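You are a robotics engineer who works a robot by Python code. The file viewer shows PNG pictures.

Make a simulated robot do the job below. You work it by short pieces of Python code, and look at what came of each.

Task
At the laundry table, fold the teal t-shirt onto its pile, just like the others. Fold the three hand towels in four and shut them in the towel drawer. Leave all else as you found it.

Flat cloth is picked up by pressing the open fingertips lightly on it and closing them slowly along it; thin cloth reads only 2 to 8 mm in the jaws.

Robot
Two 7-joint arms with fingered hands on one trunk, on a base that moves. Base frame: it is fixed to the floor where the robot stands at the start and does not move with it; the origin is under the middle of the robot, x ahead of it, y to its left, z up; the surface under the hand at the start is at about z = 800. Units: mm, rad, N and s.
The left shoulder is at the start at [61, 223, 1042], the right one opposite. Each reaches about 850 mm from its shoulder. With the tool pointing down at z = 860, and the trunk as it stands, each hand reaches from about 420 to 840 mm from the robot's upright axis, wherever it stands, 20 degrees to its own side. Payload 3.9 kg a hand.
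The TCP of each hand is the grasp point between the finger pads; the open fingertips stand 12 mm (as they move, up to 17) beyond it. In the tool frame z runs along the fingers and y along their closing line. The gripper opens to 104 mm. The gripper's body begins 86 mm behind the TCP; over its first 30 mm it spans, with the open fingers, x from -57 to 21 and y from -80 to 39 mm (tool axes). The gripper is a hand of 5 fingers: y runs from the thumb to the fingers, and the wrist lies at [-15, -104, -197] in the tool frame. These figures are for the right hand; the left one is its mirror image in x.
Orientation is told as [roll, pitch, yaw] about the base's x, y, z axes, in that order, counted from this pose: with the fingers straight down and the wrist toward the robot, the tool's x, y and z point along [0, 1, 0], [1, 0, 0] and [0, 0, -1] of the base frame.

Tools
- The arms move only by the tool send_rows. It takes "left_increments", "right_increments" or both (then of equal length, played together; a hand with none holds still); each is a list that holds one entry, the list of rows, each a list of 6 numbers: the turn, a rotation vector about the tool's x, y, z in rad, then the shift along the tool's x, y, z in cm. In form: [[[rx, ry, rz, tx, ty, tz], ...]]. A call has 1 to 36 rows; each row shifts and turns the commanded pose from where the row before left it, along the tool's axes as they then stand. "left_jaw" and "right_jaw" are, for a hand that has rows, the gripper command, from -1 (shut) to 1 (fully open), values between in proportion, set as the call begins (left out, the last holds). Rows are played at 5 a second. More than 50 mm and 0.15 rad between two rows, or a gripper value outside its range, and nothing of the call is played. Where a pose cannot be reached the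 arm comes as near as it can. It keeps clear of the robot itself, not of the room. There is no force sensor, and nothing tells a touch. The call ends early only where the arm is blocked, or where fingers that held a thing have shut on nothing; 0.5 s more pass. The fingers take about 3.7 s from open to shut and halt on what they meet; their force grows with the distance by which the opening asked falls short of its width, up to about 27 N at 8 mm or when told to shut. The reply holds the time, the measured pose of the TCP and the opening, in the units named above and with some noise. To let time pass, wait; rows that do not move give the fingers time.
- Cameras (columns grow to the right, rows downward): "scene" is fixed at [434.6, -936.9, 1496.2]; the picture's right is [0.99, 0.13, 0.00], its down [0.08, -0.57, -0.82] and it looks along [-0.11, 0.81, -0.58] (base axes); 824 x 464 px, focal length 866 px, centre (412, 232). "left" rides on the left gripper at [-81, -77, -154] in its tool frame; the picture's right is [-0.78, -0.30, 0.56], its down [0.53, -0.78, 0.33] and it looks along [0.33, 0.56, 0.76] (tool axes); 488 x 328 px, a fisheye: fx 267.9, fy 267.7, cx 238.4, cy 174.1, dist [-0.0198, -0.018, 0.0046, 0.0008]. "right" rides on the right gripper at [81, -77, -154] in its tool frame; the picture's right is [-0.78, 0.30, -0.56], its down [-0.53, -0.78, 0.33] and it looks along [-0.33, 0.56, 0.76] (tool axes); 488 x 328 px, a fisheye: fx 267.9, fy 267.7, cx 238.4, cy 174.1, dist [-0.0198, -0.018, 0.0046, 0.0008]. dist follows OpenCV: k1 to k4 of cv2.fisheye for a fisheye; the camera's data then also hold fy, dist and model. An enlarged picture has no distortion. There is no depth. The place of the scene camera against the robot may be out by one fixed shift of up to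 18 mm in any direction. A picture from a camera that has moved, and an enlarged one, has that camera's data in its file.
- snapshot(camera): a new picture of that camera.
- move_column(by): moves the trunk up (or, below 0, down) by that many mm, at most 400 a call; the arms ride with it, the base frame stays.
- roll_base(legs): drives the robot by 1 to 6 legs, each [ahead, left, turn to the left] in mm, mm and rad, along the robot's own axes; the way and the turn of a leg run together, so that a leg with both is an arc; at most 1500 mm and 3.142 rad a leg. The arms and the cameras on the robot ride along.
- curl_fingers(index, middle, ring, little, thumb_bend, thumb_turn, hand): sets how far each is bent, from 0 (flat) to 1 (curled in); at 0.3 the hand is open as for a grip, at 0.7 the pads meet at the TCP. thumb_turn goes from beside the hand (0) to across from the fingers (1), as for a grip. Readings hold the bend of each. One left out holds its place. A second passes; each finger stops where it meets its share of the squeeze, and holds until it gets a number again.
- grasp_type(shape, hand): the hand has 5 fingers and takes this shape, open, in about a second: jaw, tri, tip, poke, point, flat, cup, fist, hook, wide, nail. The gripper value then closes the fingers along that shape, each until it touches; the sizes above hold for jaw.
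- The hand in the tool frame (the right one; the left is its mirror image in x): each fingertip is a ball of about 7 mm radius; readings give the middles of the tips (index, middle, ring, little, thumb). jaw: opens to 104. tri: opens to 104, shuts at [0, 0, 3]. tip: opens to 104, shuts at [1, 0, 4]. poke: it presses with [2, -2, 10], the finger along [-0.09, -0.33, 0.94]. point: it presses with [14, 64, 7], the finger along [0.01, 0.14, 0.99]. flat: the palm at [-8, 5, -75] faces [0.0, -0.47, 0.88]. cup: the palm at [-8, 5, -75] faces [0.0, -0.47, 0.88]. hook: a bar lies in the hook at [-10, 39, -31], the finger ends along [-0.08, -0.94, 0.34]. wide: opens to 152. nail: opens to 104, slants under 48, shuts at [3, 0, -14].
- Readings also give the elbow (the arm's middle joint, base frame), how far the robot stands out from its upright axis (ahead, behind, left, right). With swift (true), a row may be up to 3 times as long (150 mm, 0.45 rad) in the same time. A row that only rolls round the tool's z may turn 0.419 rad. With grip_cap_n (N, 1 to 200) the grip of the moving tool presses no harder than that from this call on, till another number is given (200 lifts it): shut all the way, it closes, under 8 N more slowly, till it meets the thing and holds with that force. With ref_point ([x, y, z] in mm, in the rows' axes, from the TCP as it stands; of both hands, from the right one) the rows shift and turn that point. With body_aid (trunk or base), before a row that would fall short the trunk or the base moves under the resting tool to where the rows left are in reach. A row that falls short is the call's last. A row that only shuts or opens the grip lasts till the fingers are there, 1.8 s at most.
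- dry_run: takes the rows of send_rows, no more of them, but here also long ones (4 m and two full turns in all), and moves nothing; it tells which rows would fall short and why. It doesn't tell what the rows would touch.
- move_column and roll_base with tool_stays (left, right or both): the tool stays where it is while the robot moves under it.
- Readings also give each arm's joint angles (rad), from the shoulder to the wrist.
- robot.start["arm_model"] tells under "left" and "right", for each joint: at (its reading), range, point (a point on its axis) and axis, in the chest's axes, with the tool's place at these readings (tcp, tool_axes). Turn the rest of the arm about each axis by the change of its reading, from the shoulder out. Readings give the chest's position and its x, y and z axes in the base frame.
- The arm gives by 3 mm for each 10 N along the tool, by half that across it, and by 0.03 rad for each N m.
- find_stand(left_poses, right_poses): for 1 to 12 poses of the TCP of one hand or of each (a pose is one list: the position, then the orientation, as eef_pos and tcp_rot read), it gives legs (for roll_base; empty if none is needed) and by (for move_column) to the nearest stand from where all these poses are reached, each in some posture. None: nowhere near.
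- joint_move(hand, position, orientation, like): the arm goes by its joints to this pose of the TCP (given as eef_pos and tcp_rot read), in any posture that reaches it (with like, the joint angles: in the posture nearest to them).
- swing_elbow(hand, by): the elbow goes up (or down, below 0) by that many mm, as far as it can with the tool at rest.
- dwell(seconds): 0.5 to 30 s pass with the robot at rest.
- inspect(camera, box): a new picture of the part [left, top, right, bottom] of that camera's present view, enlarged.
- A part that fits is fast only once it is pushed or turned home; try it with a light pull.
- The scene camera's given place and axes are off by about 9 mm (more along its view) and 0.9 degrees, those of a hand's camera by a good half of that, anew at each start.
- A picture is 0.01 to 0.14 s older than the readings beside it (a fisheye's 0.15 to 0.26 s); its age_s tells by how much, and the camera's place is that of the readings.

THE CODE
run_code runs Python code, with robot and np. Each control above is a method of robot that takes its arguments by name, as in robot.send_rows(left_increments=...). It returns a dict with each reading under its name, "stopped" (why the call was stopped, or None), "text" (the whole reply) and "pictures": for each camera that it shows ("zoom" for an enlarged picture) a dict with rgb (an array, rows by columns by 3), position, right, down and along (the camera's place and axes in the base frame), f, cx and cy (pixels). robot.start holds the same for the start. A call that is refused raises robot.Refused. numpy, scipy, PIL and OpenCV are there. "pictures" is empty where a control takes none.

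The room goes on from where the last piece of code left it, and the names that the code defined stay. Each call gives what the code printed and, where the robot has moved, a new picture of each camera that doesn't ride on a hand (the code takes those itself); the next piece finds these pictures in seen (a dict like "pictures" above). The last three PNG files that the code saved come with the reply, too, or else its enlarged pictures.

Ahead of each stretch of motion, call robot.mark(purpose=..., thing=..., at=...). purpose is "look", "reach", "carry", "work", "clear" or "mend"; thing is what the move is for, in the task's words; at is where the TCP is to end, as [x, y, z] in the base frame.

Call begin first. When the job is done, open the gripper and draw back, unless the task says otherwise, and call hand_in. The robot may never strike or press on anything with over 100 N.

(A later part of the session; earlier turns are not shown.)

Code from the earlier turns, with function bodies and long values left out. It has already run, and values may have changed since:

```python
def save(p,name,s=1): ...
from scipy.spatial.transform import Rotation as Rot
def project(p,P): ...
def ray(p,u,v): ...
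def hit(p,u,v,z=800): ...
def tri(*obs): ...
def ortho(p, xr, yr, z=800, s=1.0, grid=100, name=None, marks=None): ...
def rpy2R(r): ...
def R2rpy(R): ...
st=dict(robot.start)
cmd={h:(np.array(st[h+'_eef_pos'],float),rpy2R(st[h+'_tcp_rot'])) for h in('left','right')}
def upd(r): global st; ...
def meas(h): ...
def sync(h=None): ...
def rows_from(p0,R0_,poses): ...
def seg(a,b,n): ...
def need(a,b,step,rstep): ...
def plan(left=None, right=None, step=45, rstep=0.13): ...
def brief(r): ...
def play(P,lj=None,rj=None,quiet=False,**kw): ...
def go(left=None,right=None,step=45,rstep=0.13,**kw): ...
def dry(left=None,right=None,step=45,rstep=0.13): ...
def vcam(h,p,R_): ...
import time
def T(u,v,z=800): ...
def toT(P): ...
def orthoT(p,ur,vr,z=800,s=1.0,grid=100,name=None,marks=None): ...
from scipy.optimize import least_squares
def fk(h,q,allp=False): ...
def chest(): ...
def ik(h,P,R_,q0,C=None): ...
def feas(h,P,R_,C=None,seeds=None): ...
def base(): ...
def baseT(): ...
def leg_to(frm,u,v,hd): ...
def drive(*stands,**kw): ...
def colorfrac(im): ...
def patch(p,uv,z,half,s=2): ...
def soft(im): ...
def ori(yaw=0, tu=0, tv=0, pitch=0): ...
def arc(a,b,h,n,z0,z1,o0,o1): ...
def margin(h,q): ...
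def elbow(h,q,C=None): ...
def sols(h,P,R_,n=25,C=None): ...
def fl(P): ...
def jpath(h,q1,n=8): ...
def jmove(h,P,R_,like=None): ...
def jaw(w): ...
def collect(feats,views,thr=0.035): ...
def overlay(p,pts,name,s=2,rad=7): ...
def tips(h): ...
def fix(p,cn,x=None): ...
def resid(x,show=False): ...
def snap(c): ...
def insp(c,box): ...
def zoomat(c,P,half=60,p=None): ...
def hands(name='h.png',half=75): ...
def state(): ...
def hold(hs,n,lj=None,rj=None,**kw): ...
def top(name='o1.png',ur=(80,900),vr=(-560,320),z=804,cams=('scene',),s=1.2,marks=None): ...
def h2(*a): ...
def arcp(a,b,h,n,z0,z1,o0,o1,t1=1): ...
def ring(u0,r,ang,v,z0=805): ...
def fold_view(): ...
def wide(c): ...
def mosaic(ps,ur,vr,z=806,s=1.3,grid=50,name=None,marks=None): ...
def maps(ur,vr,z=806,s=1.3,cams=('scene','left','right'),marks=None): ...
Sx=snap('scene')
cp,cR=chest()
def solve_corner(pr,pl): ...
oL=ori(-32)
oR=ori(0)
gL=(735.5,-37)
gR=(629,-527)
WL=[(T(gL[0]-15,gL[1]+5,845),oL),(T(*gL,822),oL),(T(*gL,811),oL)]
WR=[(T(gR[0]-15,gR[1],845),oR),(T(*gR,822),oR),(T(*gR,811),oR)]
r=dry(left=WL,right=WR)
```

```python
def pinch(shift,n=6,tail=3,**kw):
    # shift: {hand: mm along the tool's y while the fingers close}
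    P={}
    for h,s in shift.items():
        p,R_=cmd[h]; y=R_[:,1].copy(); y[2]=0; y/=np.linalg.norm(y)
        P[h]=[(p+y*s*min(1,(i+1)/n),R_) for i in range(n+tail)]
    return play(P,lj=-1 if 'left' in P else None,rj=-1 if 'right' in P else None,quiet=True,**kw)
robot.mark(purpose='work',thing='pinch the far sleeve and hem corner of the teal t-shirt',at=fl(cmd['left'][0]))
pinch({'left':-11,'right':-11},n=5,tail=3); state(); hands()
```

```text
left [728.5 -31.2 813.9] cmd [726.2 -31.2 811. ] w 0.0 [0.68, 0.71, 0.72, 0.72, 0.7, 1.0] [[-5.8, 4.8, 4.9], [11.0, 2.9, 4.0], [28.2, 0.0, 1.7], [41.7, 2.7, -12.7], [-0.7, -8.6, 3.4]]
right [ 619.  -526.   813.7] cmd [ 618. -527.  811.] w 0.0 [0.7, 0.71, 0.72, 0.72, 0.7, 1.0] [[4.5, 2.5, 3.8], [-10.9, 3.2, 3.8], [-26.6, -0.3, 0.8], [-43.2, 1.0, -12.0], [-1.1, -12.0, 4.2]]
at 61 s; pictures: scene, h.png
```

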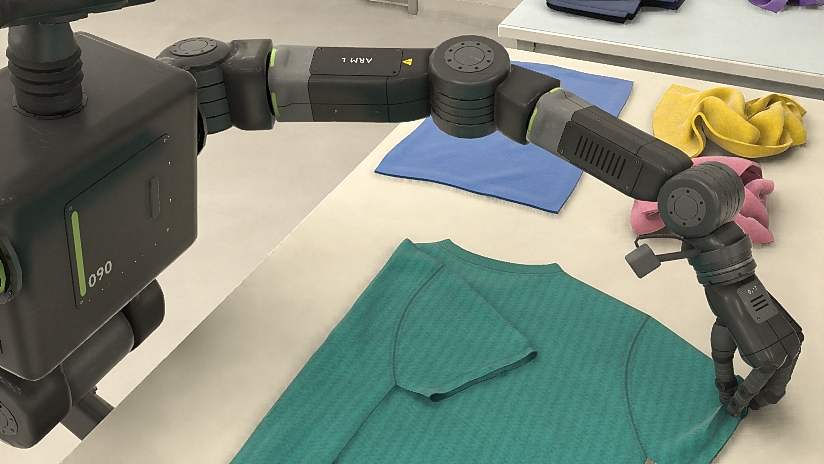

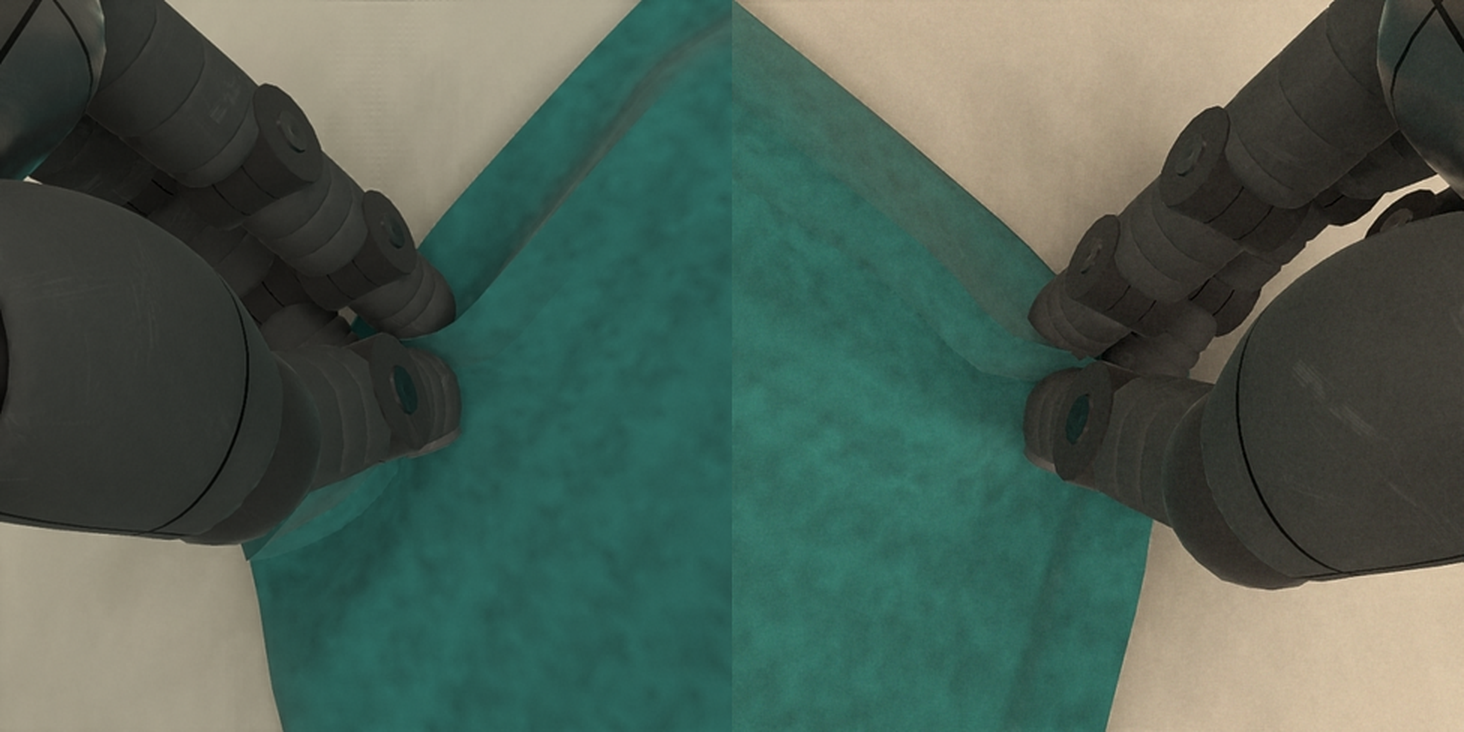

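```python
tu=[3,10,20,30,40,50,56]
pl_=[(706,-31,865),(660,-32,915),(600,-33,950),(535,-34,962),(475,-35,948),(425,-35,912),(392,-35,868)]
pr_=[(610,-526,830),(594,-525,848),(572,-524,858),(548,-523,862),(528,-523,860),(511,-523,854),(500,-523,846)]
WL=[(T(*p),ori(-32,tu=t)) for p,t in zip(pl_,tu)]; WR=[(T(*p),ori(0,tu=t)) for p,t in zip(pr_,tu)]
r=dry(left=WL,right=WR,step=35)
def simpath(h,W,C=None,q=None):
    q=np.array(st[h+'_joint angles']) if q is None else q; cp,cR=C or chest()
    for p,R_ in W:
        q,e,er=ik(h,p,R_,q,C); pts=[toT(cp+cR@a) for a in fk(h,q,True)[2]]
        print(h,toT(p).round(),'err',round(e,1),round(er,3),'q',q.round(2),'elbow',pts[3].round(),'wrist',pts[5].round())
simpath('left',WL); simpath('right',WR)
```

```text
14 rows: left hand would fall short: row 11, 12, 13, 14 (row 11: joint 4 at its end (1 is at the shoulder); short by 25.0 mm and 0.07 rad; the last pose is in reach with the trunk moved by 50.0 mm; with body_aid the robot looks for a place from which the rows are in reach)
left fingertips at the last pose, as now bent (base frame): [[367.0, -158.0, 866.0], [375.0, -142.0, 873.0], [381.0, -129.0, 880.0], [378.0, -117.0, 896.0], [366.0, -145.0, 860.0]]
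right fingertips at the last pose, as now bent (base frame): [[332.0, -644.0, 847.0], [326.0, -659.0, 848.0], [317.0, -673.0, 846.0], [303.0, -686.0, 855.0], [321.0, -647.0, 836.0]]
left [706. -31. 865.] err 0.0 0.0 q [ 1.92  0.53 -1.88  1.03  1.87 -0.77 -0.13] elbow [ 338.  155. 1087.] wrist [ 615.   37. 1058.]
left [660. -32. 915.] err 0.0 0.0 q [ 2.09  0.71 -1.94  1.43  1.62 -0.69  0.19] elbow [ 297.  206. 1122.] wrist [ 546.   36. 1095.]
left [600. -33. 950.] err 0.0 0.0 q [ 2.15  0.92 -1.89  1.84  1.19 -0.71  0.55] elbow [ 248.  255. 1120.] wrist [ 457.   35. 1108.]
left [535. -34. 962.] err 0.0 0.0 q [ 2.11  1.1  -1.81  2.2   0.8  -0.8   0.83] elbow [ 205.  290. 1096.] wrist [ 367.   34. 1093.]
left [475. -35. 948.] err 0.2 0.001 q [ 1.97  1.25 -1.79  2.49  0.35 -0.91  1.05] elbow [ 168.  311. 1065.] wrist [ 287.   33. 1047.]
left [425. -35. 912.] err 36.1 0.132 q [ 1.16  1.41 -1.34  2.49 -0.37 -0.64  1.29] elbow [ 110.  327. 1006.] wrist [264.  70. 958.]
left [392. -35. 868.] err 28.5 0.129 q [ 0.61  1.34 -1.25  2.49 -1.14 -0.9   1.54] elbow [ 93. 321. 959.] wrist [204.  54. 866.]
right [ 610. -526.  830.] err 0.0 0.0 q [ 1.98  0.97 -1.96  1.64  1.16 -0.84  0.89] elbow [ 244. -700. 1081.] wrist [ 495. -541. 1022.]
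right [ 594. -525.  848.] err 0.0 0.0 q [ 1.99  1.07 -1.94  1.81  0.95 -0.84  1.04] elbow [ 218. -719. 1077.] wrist [ 457. -540. 1024.]
right [ 572. -524.  858.] err 0.0 0.0 q [ 1.93  1.2  -1.9   2.01  0.62 -0.83  1.26] elbow [ 184. -738. 1060.] wrist [ 406. -539. 1008.]
right [ 548. -523.  862.] err 0.0 0.0 q [ 1.83  1.31 -1.88  2.17  0.24 -0.85  1.49] elbow [ 153. -751. 1045.] wrist [ 359. -538.  981.]
right [ 528. -523.  860.] err 0.0 0.0 q [ 1.7   1.37 -1.9   2.26 -0.18 -0.89  1.75] elbow [ 131. -757. 1032.] wrist [ 321. -538.  944.]
right [ 511. -523.  854.] err 0.0 0.0 q [ 1.57  1.39 -1.95  2.28 -0.6  -1.01  1.99] elbow [ 123. -759. 1022.] wrist [ 293. -538.  901.]
right [ 500. -523.  846.] err 0.0 0.0 q [ 1.49  1.37 -1.99  2.27 -0.83 -1.12  2.12] elbow [ 126. -757. 1013.] wrist [ 278. -538.  870.]
at 61 s; pictures: scene
```

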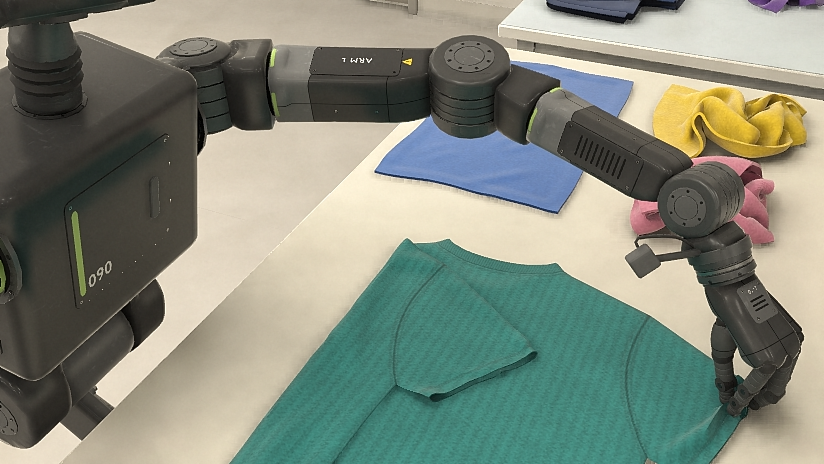

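```python
WL=[(T(708,-31,862),ori(-32,tu=3)),(T(668,-32,912),ori(-32,tu=12)),(T(615,-34,945),ori(-32,tu=26))]
WR=[(T(606,-526,833),ori(0,tu=5)),(T(582,-524,853),ori(0,tu=16)),(T(550,-523,860),ori(0,tu=30))]
robot.mark(purpose='work',thing='fold the far side of the teal t-shirt over',at=fl(WL[-1][0]))
go(left=WL,right=WR,step=30,quiet=True); state(); hands(half=110)
```

```text
left [616.1 -33.5 945.7] cmd [615. -34. 945.] w 0.0 [0.66, 0.72, 0.72, 0.72, 0.7, 1.0] [[-6.3, 6.3, 5.4], [11.7, 1.8, 3.1], [27.5, -0.9, 0.8], [41.7, 2.7, -12.7], [-0.3, -7.0, 4.1]]
right [ 550.  -522.7  860.8] cmd [ 550. -523.  860.] w 0.0 [0.68, 0.7, 0.72, 0.72, 0.7, 1.0] [[6.2, 4.9, 4.6], [-9.8, 5.0, 4.1], [-26.6, -0.3, 0.8], [-43.2, 1.0, -12.0], [0.1, -9.3, 3.4]]
at 63 s; pictures: scene, h.png
```

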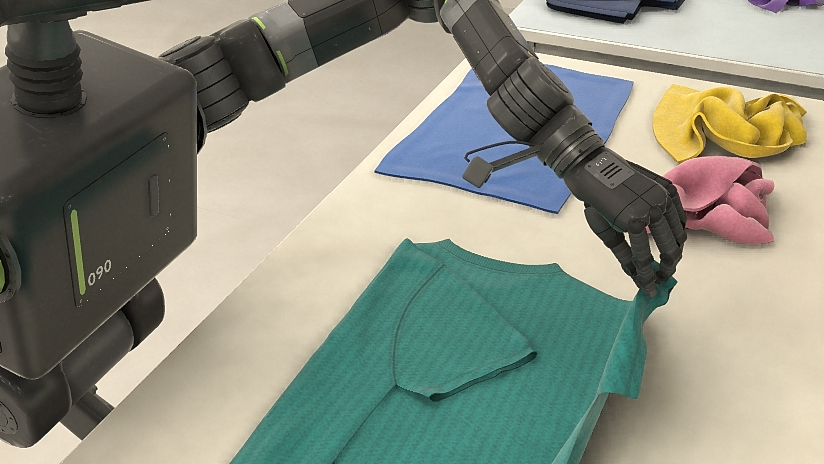

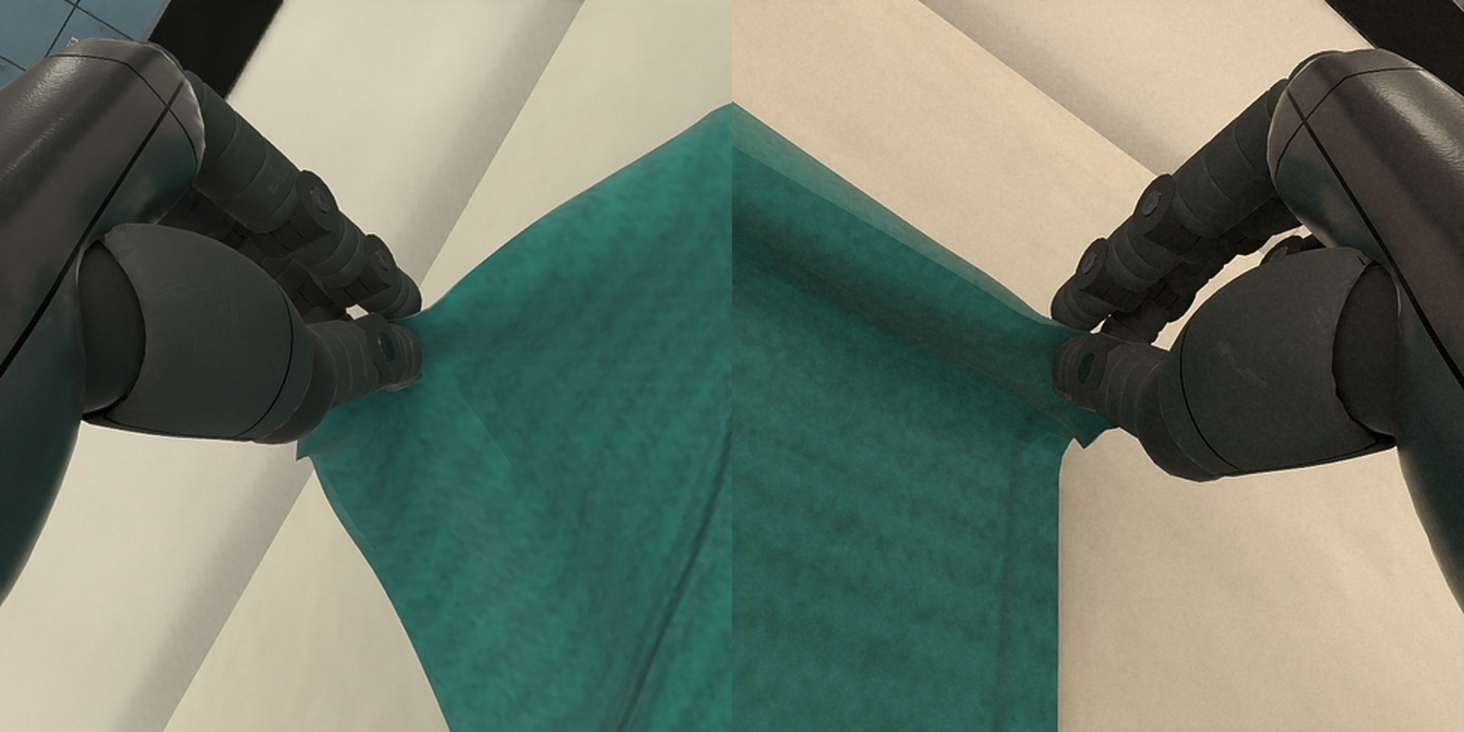

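```python
b=baseT(); drive((b[0]-125,b[1],0),tool_stays='right'); state()
WL=[(T(440,-35,918),ori(-32,tu=42)),(T(405,-35,884),ori(-32,tu=54)),(T(388,-35,862),ori(-32,tu=60))]
WR=[(T(526,-523,858),ori(0,tu=44)),(T(508,-523,852),ori(0,tu=54)),(T(498,-523,847),ori(0,tu=60))]
r=dry(left=WL,right=WR,step=25); simpath('left',WL[-1:]); simpath('right',WR[-1:])
if 'short' not in r['text']:
    go(left=WL,right=WR,step=25,quiet=True); state(); hands(half=130); time.sleep(.2)
    maps((200,700),(-620,230),s=1.4,cams=('scene','right'))
```

```text
legs [[-1.25e+02  1.00e-02 -0.00e+00]] -> baseT [-1.362e+02 -2.146e+02 -2.000e-01] stopped None
left [492.1 -34.1 944.6] cmd [492.1 -34.1 944.6] w 0.0 [0.66, 0.72, 0.72, 0.72, 0.7, 1.0] [[-6.3, 6.3, 5.4], [11.7, 1.8, 3.1], [28.0, 0.2, 1.4], [41.7, 2.7, -12.7], [-0.3, -7.0, 4.1]]
right [ 551.3 -523.   859.8] cmd [ 551.3 -523.   859.8] w 0.0 [0.68, 0.7, 0.72, 0.72, 0.7, 1.0] [[6.2, 4.9, 4.6], [-9.8, 5.0, 4.1], [-26.6, -0.3, 0.8], [-43.2, 1.0, -12.0], [0.1, -9.3, 3.4]]
7 rows: every row is in reach
left fingertips at the last pose, as now bent (base frame): [[362.0, -158.0, 861.0], [369.0, -140.0, 867.0], [375.0, -128.0, 875.0], [371.0, -115.0, 890.0], [361.0, -145.0, 855.0]]
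right fingertips at the last pose, as now bent (base frame): [[329.0, -643.0, 849.0], [323.0, -658.0, 850.0], [313.0, -673.0, 847.0], [299.0, -685.0, 855.0], [319.0, -646.0, 838.0]]
left [388. -35. 862.] err 0.0 0.0 q [ 1.64  1.11 -2.06  2.3  -0.76 -1.03  1.58] elbow [  82.  293. 1015.] wrist [177.  33. 891.]
right [ 498. -523.  847.] err 0.0 0.0 q [ 1.53  1.1  -1.91  1.86 -0.78 -1.01  2.25] elbow [  84. -723. 1000.] wrist [ 275. -538.  855.]
left [388.1 -35.3 862.4] cmd [388. -35. 862.] w 0.0 [0.66, 0.72, 0.72, 0.72, 0.7, 1.0] [[-6.3, 6.3, 5.4], [11.7, 1.8, 3.1], [27.6, -1.6, 1.3], [41.7, 2.7, -12.7], [-0.3, -7.0, 4.1]]
right [ 497.8 -523.2  847.4] cmd [ 498. -523.  847.] w 0.0 [0.67, 0.7, 0.72, 0.72, 0.7, 1.0] [[5.8, 6.3, 4.6], [-10.1, 4.9, 5.3], [-26.6, -0.3, 0.8], [-43.2, 1.0, -12.0], [-0.4, -8.1, 3.3]]
at 71 s; pictures: scene, h.png, o1.png, o2.png
```

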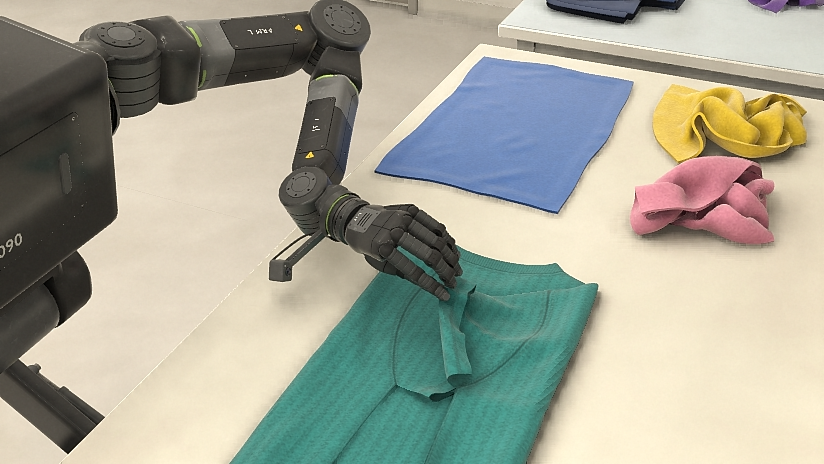

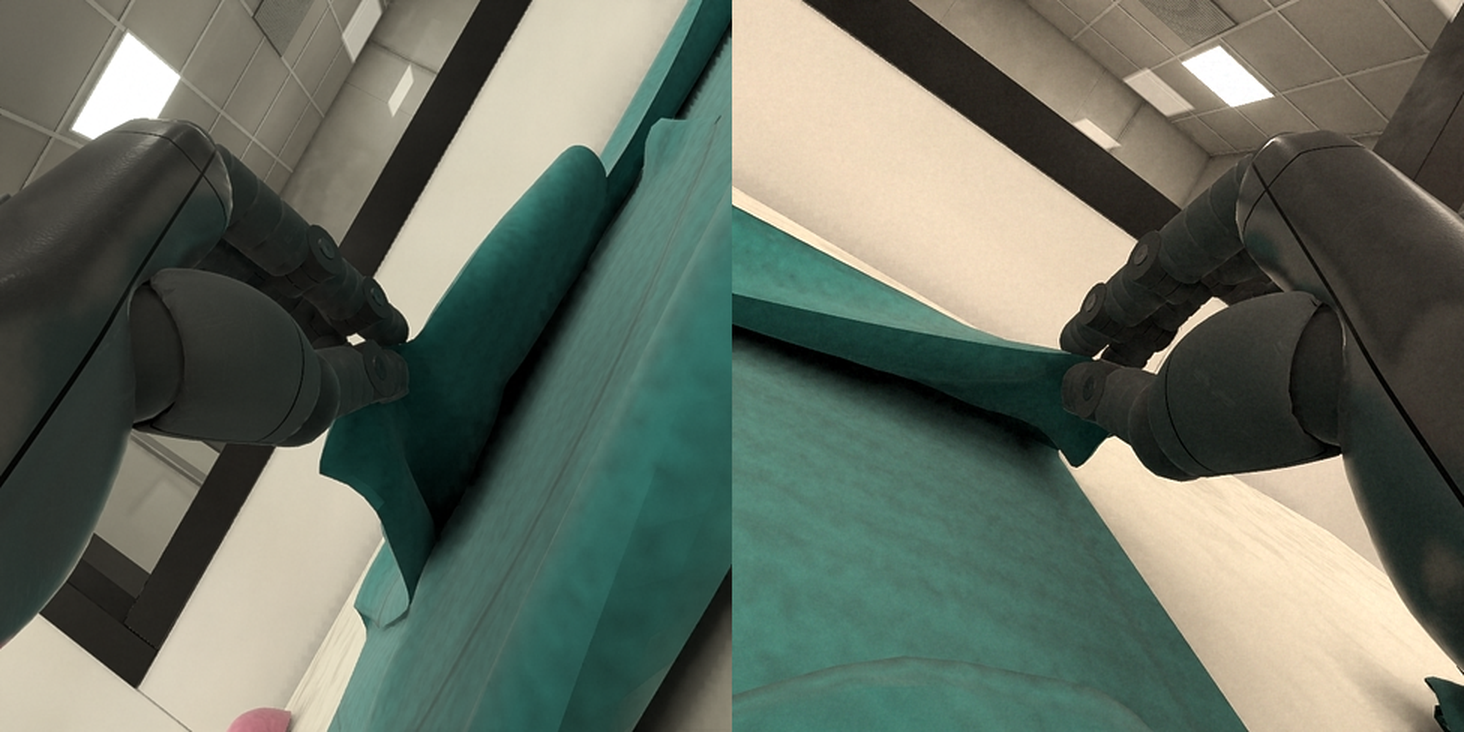

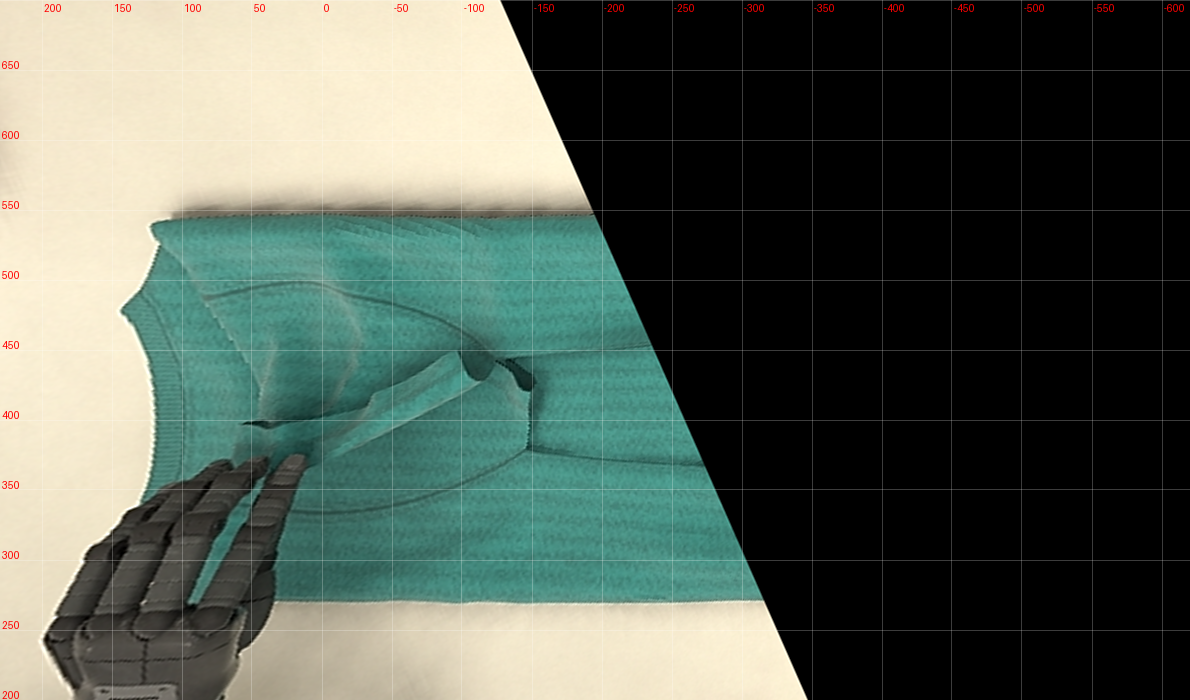

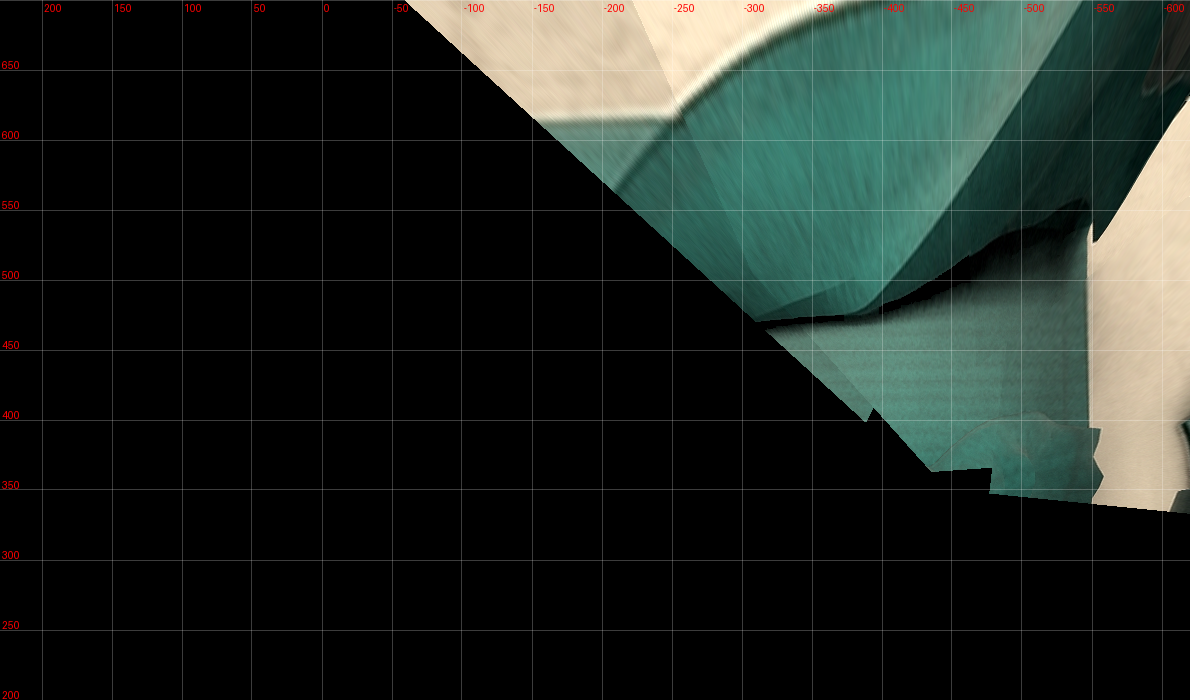

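```python
WL=[(T(358,-38,848),ori(-32,tu=62))]; WR=[(T(483,-525,847),ori(0,tu=60))]
r=dry(left=WL,right=WR,step=12); simpath('left',WL[-1:])
if 'short' not in r['text']:
    go(left=WL,right=WR,step=12,quiet=True); state(); hands(half=130); time.sleep(.2)
    maps((200,700),(-330,230),s=1.6,cams=('scene',))
```

```text
3 rows: every row is in reach
left fingertips at the last pose, as now bent (base frame): [[333.0, -152.0, 847.0], [339.0, -135.0, 853.0], [345.0, -121.0, 860.0], [340.0, -109.0, 876.0], [332.0, -139.0, 841.0]]
right fingertips at the last pose, as now bent (base frame): [[314.0, -641.0, 850.0], [309.0, -656.0, 849.0], [299.0, -670.0, 847.0], [284.0, -683.0, 855.0], [304.0, -644.0, 839.0]]
left [358. -38. 848.] err 0.0 0.0 q [ 1.39  1.15 -1.91  2.34 -0.9  -1.07  1.53] elbow [ 62. 298. 983.] wrist [146.  30. 869.]
left [357.7 -38.5 849. ] cmd [358. -38. 848.] w 0.0 [0.66, 0.72, 0.72, 0.72, 0.7, 1.0] [[-6.3, 6.3, 5.4], [11.7, 1.8, 3.1], [27.6, -1.6, 1.3], [41.7, 2.7, -12.7], [-0.3, -7.0, 4.1]]
right [ 482.5 -525.5  847.5] cmd [ 483. -525.  847.] w 0.0 [0.67, 0.7, 0.72, 0.72, 0.7, 1.0] [[5.8, 6.3, 4.6], [-10.1, 4.9, 5.3], [-26.6, -0.3, 0.8], [-43.2, 1.0, -12.0], [-0.4, -8.1, 3.3]]
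at 72 s; pictures: scene, h.png, o1.png
```

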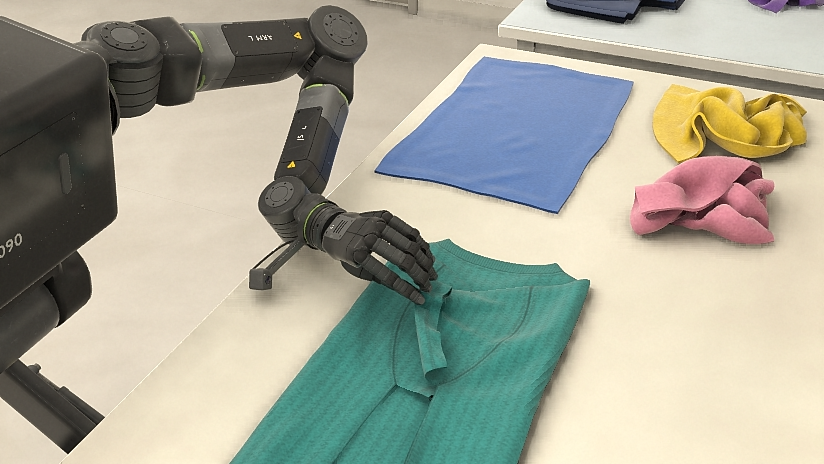

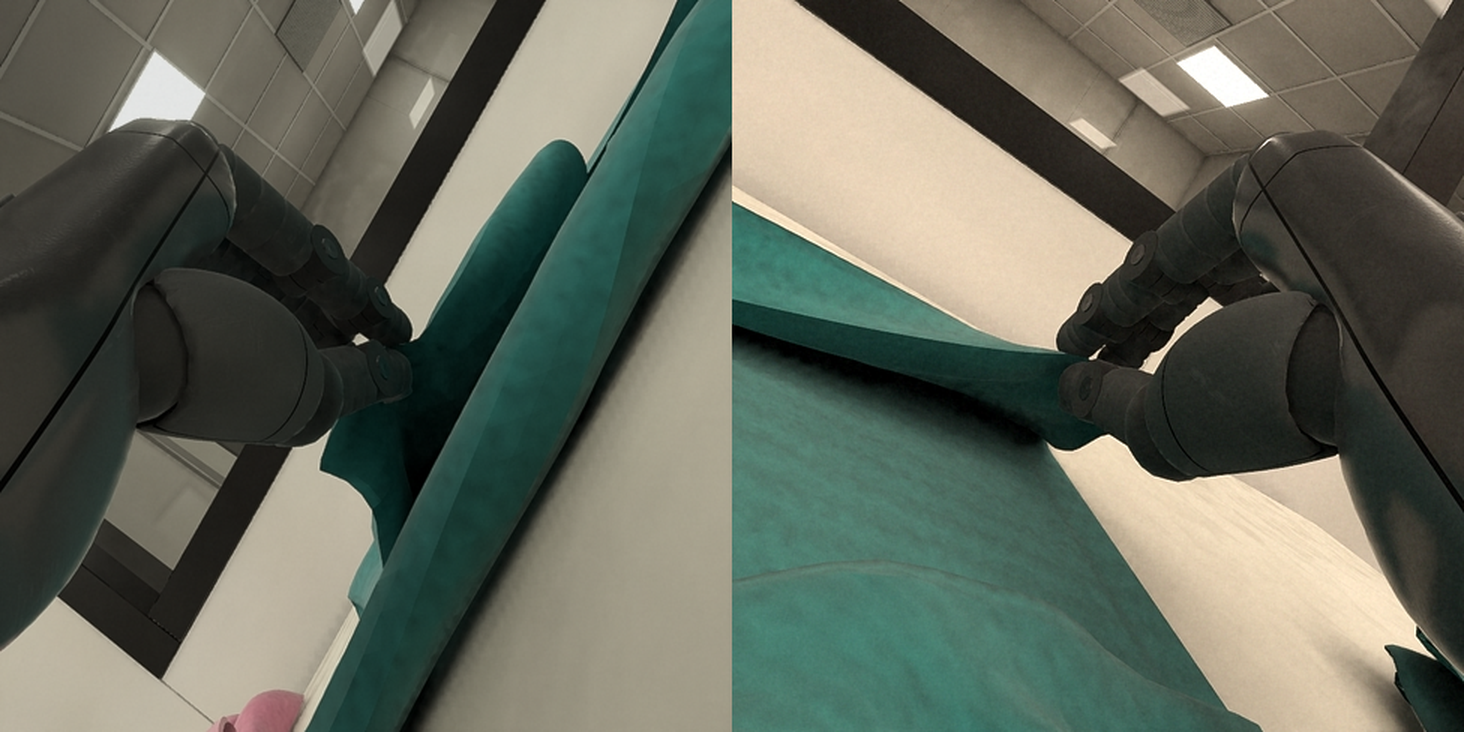

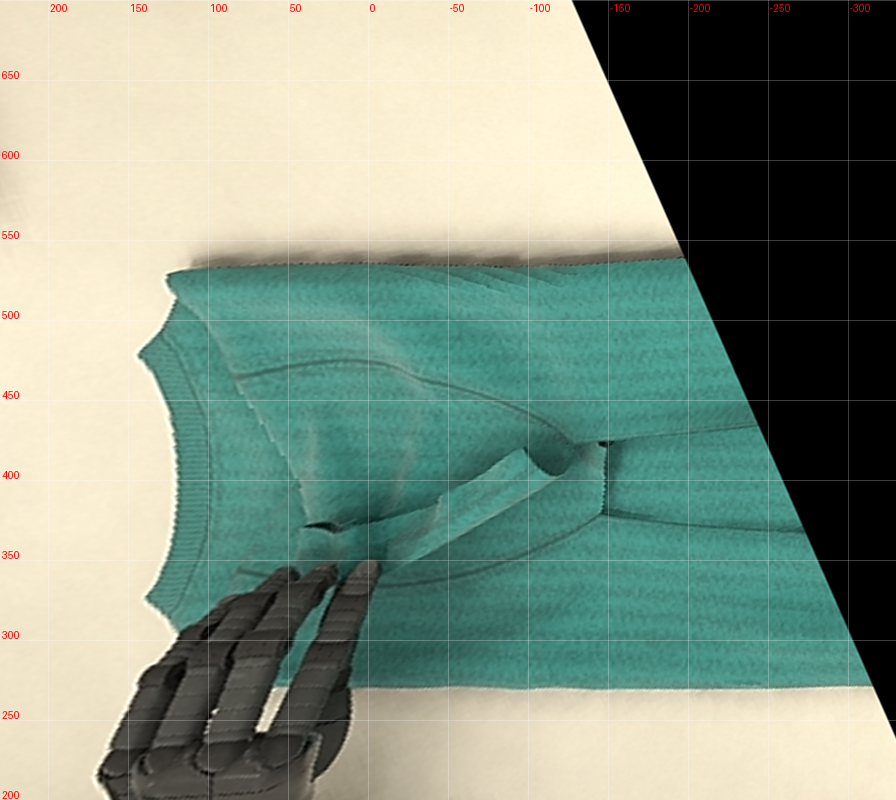

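```python
WL=[(T(330,-30,855),ori(-32,tu=56)),(T(335,-30,900),ori(-32,tu=15))]; WR=[(T(452,-525,855),ori(0,tu=56)),(T(440,-530,905),ori(0,tu=10))]
r=dry(left=WL,right=WR)
robot.mark(purpose='clear',thing='far side of the teal t-shirt',at=fl(WL[-1][0]))
P=plan(WL,WR,step=[15,45]); P={h:[cmd[h]]*3+P[h] for h in P}
play(P,lj=jaw(26),rj=jaw(26),quiet=True); state(); time.sleep(.3)
maps((200,650),(-620,230),s=1.6,z=810,cams=('scene','left','right'))
```

```text
8 rows: left hand would fall short: row 3 (row 3: joint 4 at its end (1 is at the shoulder); short by 4.0 mm and 0.052 rad; another posture of the arm reaches the last pose; with body_aid the robot looks for a place from which the rows are in reach)
left fingertips at the last pose, as now bent (base frame): [[311.0, -137.0, 896.0], [321.0, -121.0, 899.0], [331.0, -108.0, 903.0], [340.0, -100.0, 919.0], [307.0, -123.0, 895.0]]
right fingertips at the last pose, as now bent (base frame): [[271.0, -632.0, 901.0], [266.0, -647.0, 901.0], [255.0, -662.0, 904.0], [250.0, -677.0, 918.0], [256.0, -634.0, 901.0]]
left [332.6 -29.4 864.9] cmd [335. -30. 900.] w 27.0 [0.6, 0.61, 0.6, 0.6, 0.6, 1.0] [[-5.9, 21.2, 3.9], [11.3, 19.4, 2.6], [27.2, 21.2, 0.0], [42.3, 22.1, -11.7], [0.3, -21.1, 2.6]]
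right [ 448.1 -526.7  869.7] cmd [ 440. -530.  905.] w 26.6 [0.6, 0.61, 0.6, 0.6, 0.59, 1.0] [[5.9, 20.3, 4.3], [-10.4, 19.4, 2.8], [-26.8, 20.9, 0.0], [-41.6, 21.7, -11.6], [-0.9, -21.7, 3.1]]
at 75 s; pictures: scene, o1.png, o2.png, o3.png
```

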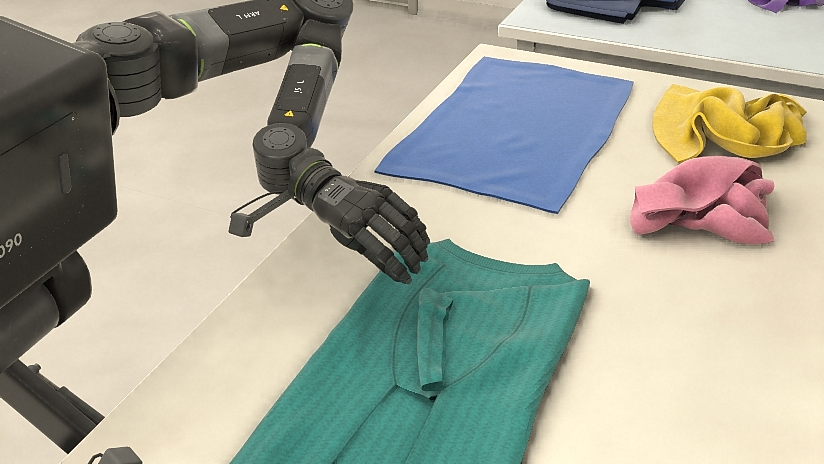

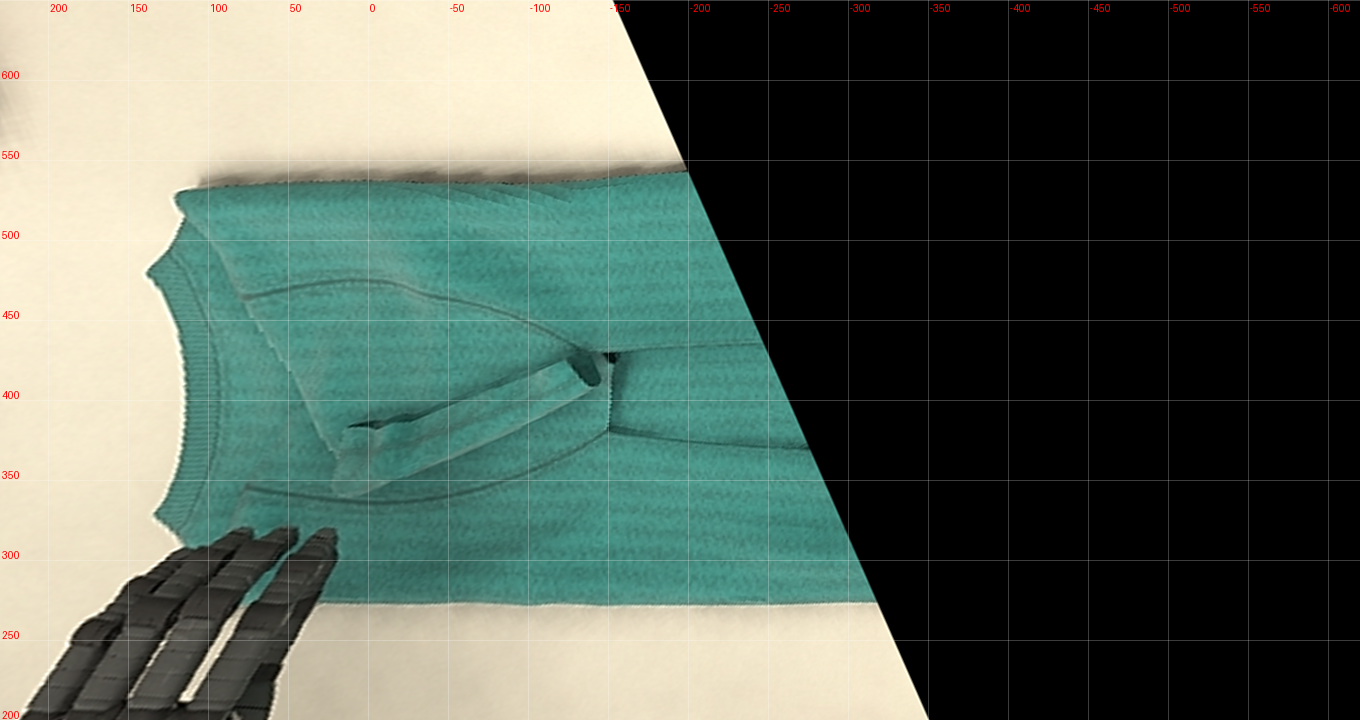

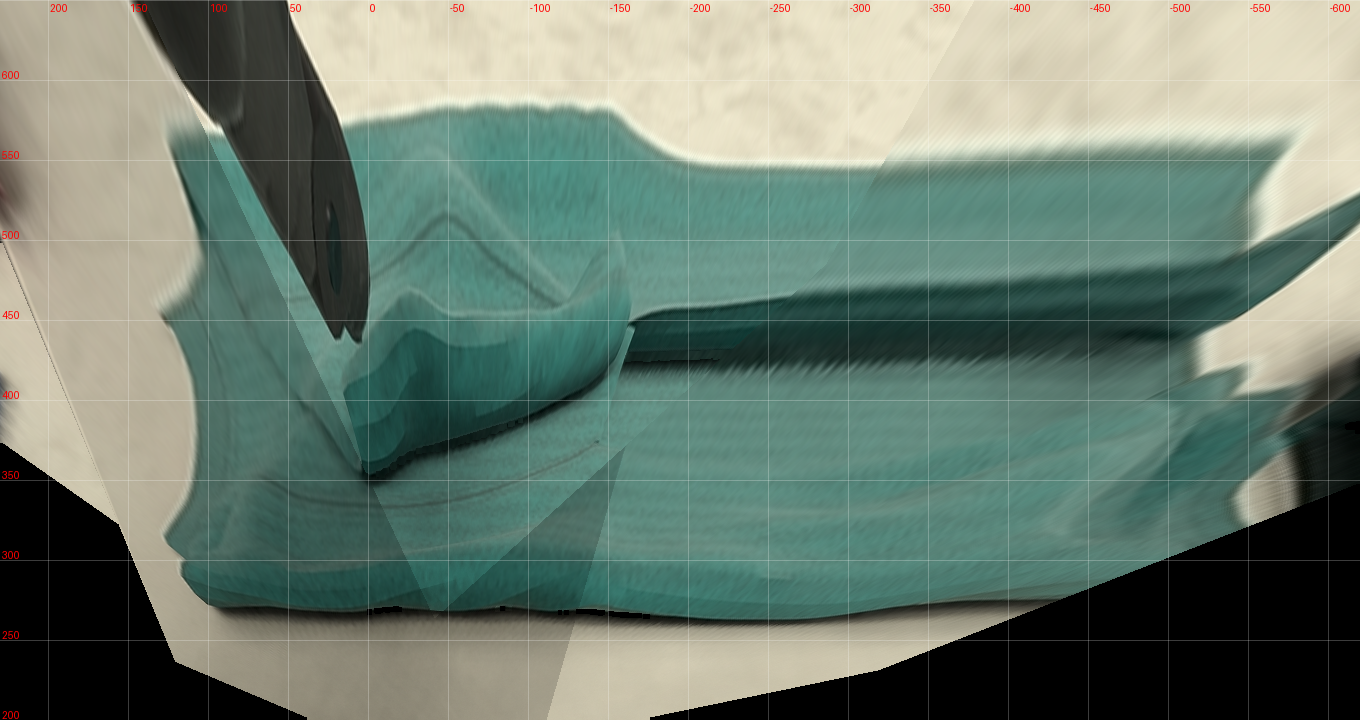

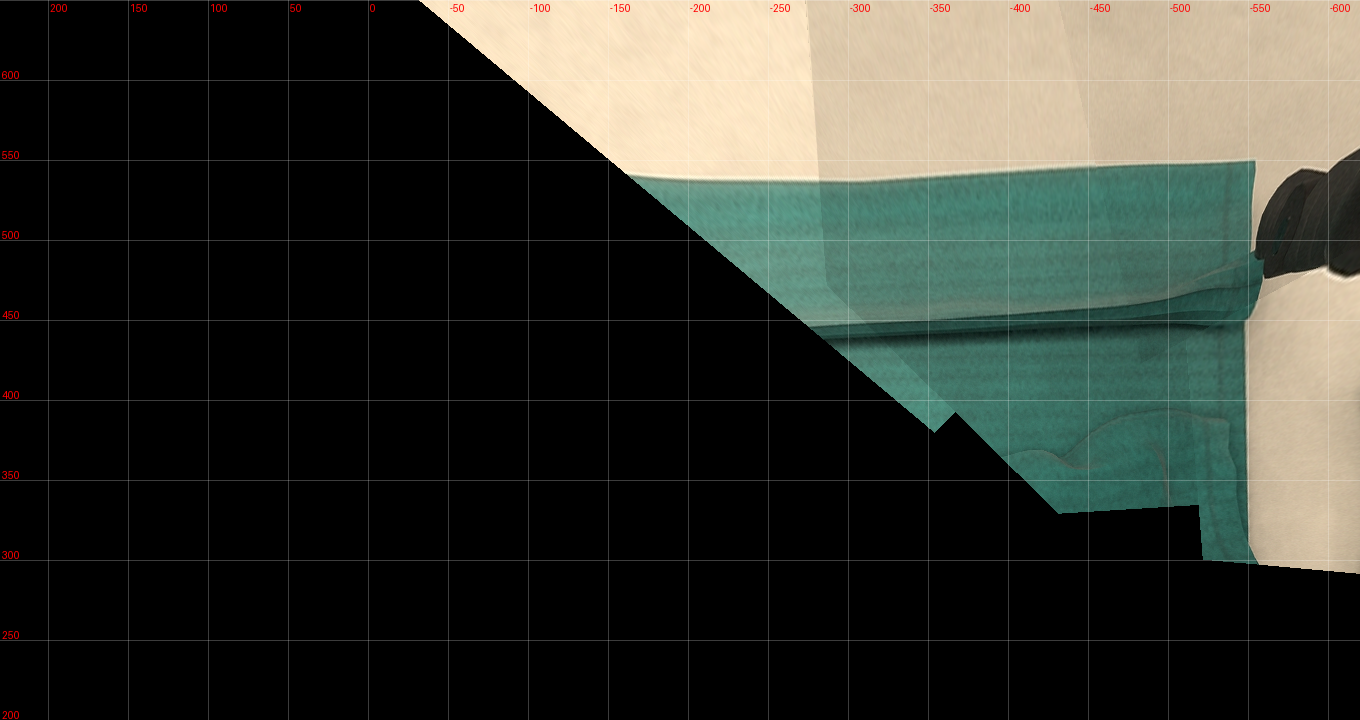

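```python
sync()
def play(P,lj=None,rj=None,quiet=True,**kw):
    n=len(next(iter(P.values()))); i=0; r=None
    while i<n:
        a={h+'_increments':[rows_from(*cmd[h],P[h][i:i+36])] for h in P}
        if i==0:
            if lj is not None: a['left_jaw']=lj
            if rj is not None: a['right_jaw']=rj
        r=upd(robot.send_rows(**a,**kw))
        for h in P: cmd[h]=P[h][min(i+36,n)-1]
        known_keys=('clock','left_','right_','trunk travel','robot x','stands out','chest ')
        extra=[l for l in r['text'].split('\n') if not l.startswith(known_keys)]
        off=max(max(np.linalg.norm(meas(h)[0]-cmd[h][0])/9,Rot.from_matrix(meas(h)[1].T@cmd[h][1]).magnitude()/.06) for h in P)
        if extra: print('NOTE',extra)
        if r['stopped'] or off>1:
            print('STOP/OFF',r['stopped'],[(toT(meas(h)[0]).round(),toT(cmd[h][0]).round()) for h in P])
            for h in P: sync(h)
            r['bad']=True; break
        i+=36
    if not quiet: brief(r)
    return r
def ok(left=None,right=None,**kw):
    P=plan(left,right,**kw); n=len(next(iter(P.values())))
    if n>36:
        idx=np.unique(np.round(np.linspace(0,n-1,36)).astype(int)); P={h:[P[h][i] for i in idx] for h in P}
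    t=robot.dry_run(**{h+'_increments':[rows_from(*cmd[h],P[h])] for h in P})['text']
    if 'short' in t: print(n,'rows:',[l for l in t.split('\n') if 'short' in l]); return False
    return True
oLs=ori(-66); oRs=ori(60)
WL=[(T(385,-30,872),ori(-50,tu=22)),(T(432,-35,850),oLs),(T(428,-37,828),oLs),(T(328,-78,827),oLs),(T(335,-90,880),oLs)]
WR=[(T(480,-522,872),ori(30,tu=22)),(T(508,-520,850),oRs),(T(505,-520,824),oRs),(T(428,-520,823.5),oRs),(T(430,-520,890),oRs)]
stp=[45,40,14,18,40]
if ok(WL,WR,step=stp):
    robot.mark(purpose='mend',thing='smooth the far sleeve and hem corner of the teal t-shirt',at=fl(WL[-2][0]))
    go(left=WL,right=WR,step=stp,lj=jaw(56),rj=jaw(26)); state(); time.sleep(.3)
    maps((200,650),(-620,230),s=1.6,z=810,cams=('scene','left','right'))
```

```text
NOTE ["left joints allow a turn about the tool's z of: [2.967, -3.316]", "right joints allow a turn about the tool's z of: [3.84, -1.396]"]
left [334.9 -90.3 880.7] cmd [335. -90. 880.] w 54.3 [0.49, 0.49, 0.48, 0.49, 0.5, 1.0] [[-5.6, 34.4, 3.9], [11.4, 34.1, 3.9], [26.9, 36.1, -0.3], [41.7, 36.6, -12.7], [-0.4, -36.5, 3.2]]
right [ 430.2 -520.   890.2] cmd [ 430. -520.  890.] w 26.6 [0.6, 0.61, 0.6, 0.6, 0.59, 1.0] [[5.9, 20.3, 4.3], [-10.4, 19.4, 2.8], [-26.8, 20.9, 0.0], [-41.6, 21.7, -11.6], [-0.9, -21.7, 3.1]]
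at 80 s; pictures: scene, o1.png, o2.png, o3.png
```

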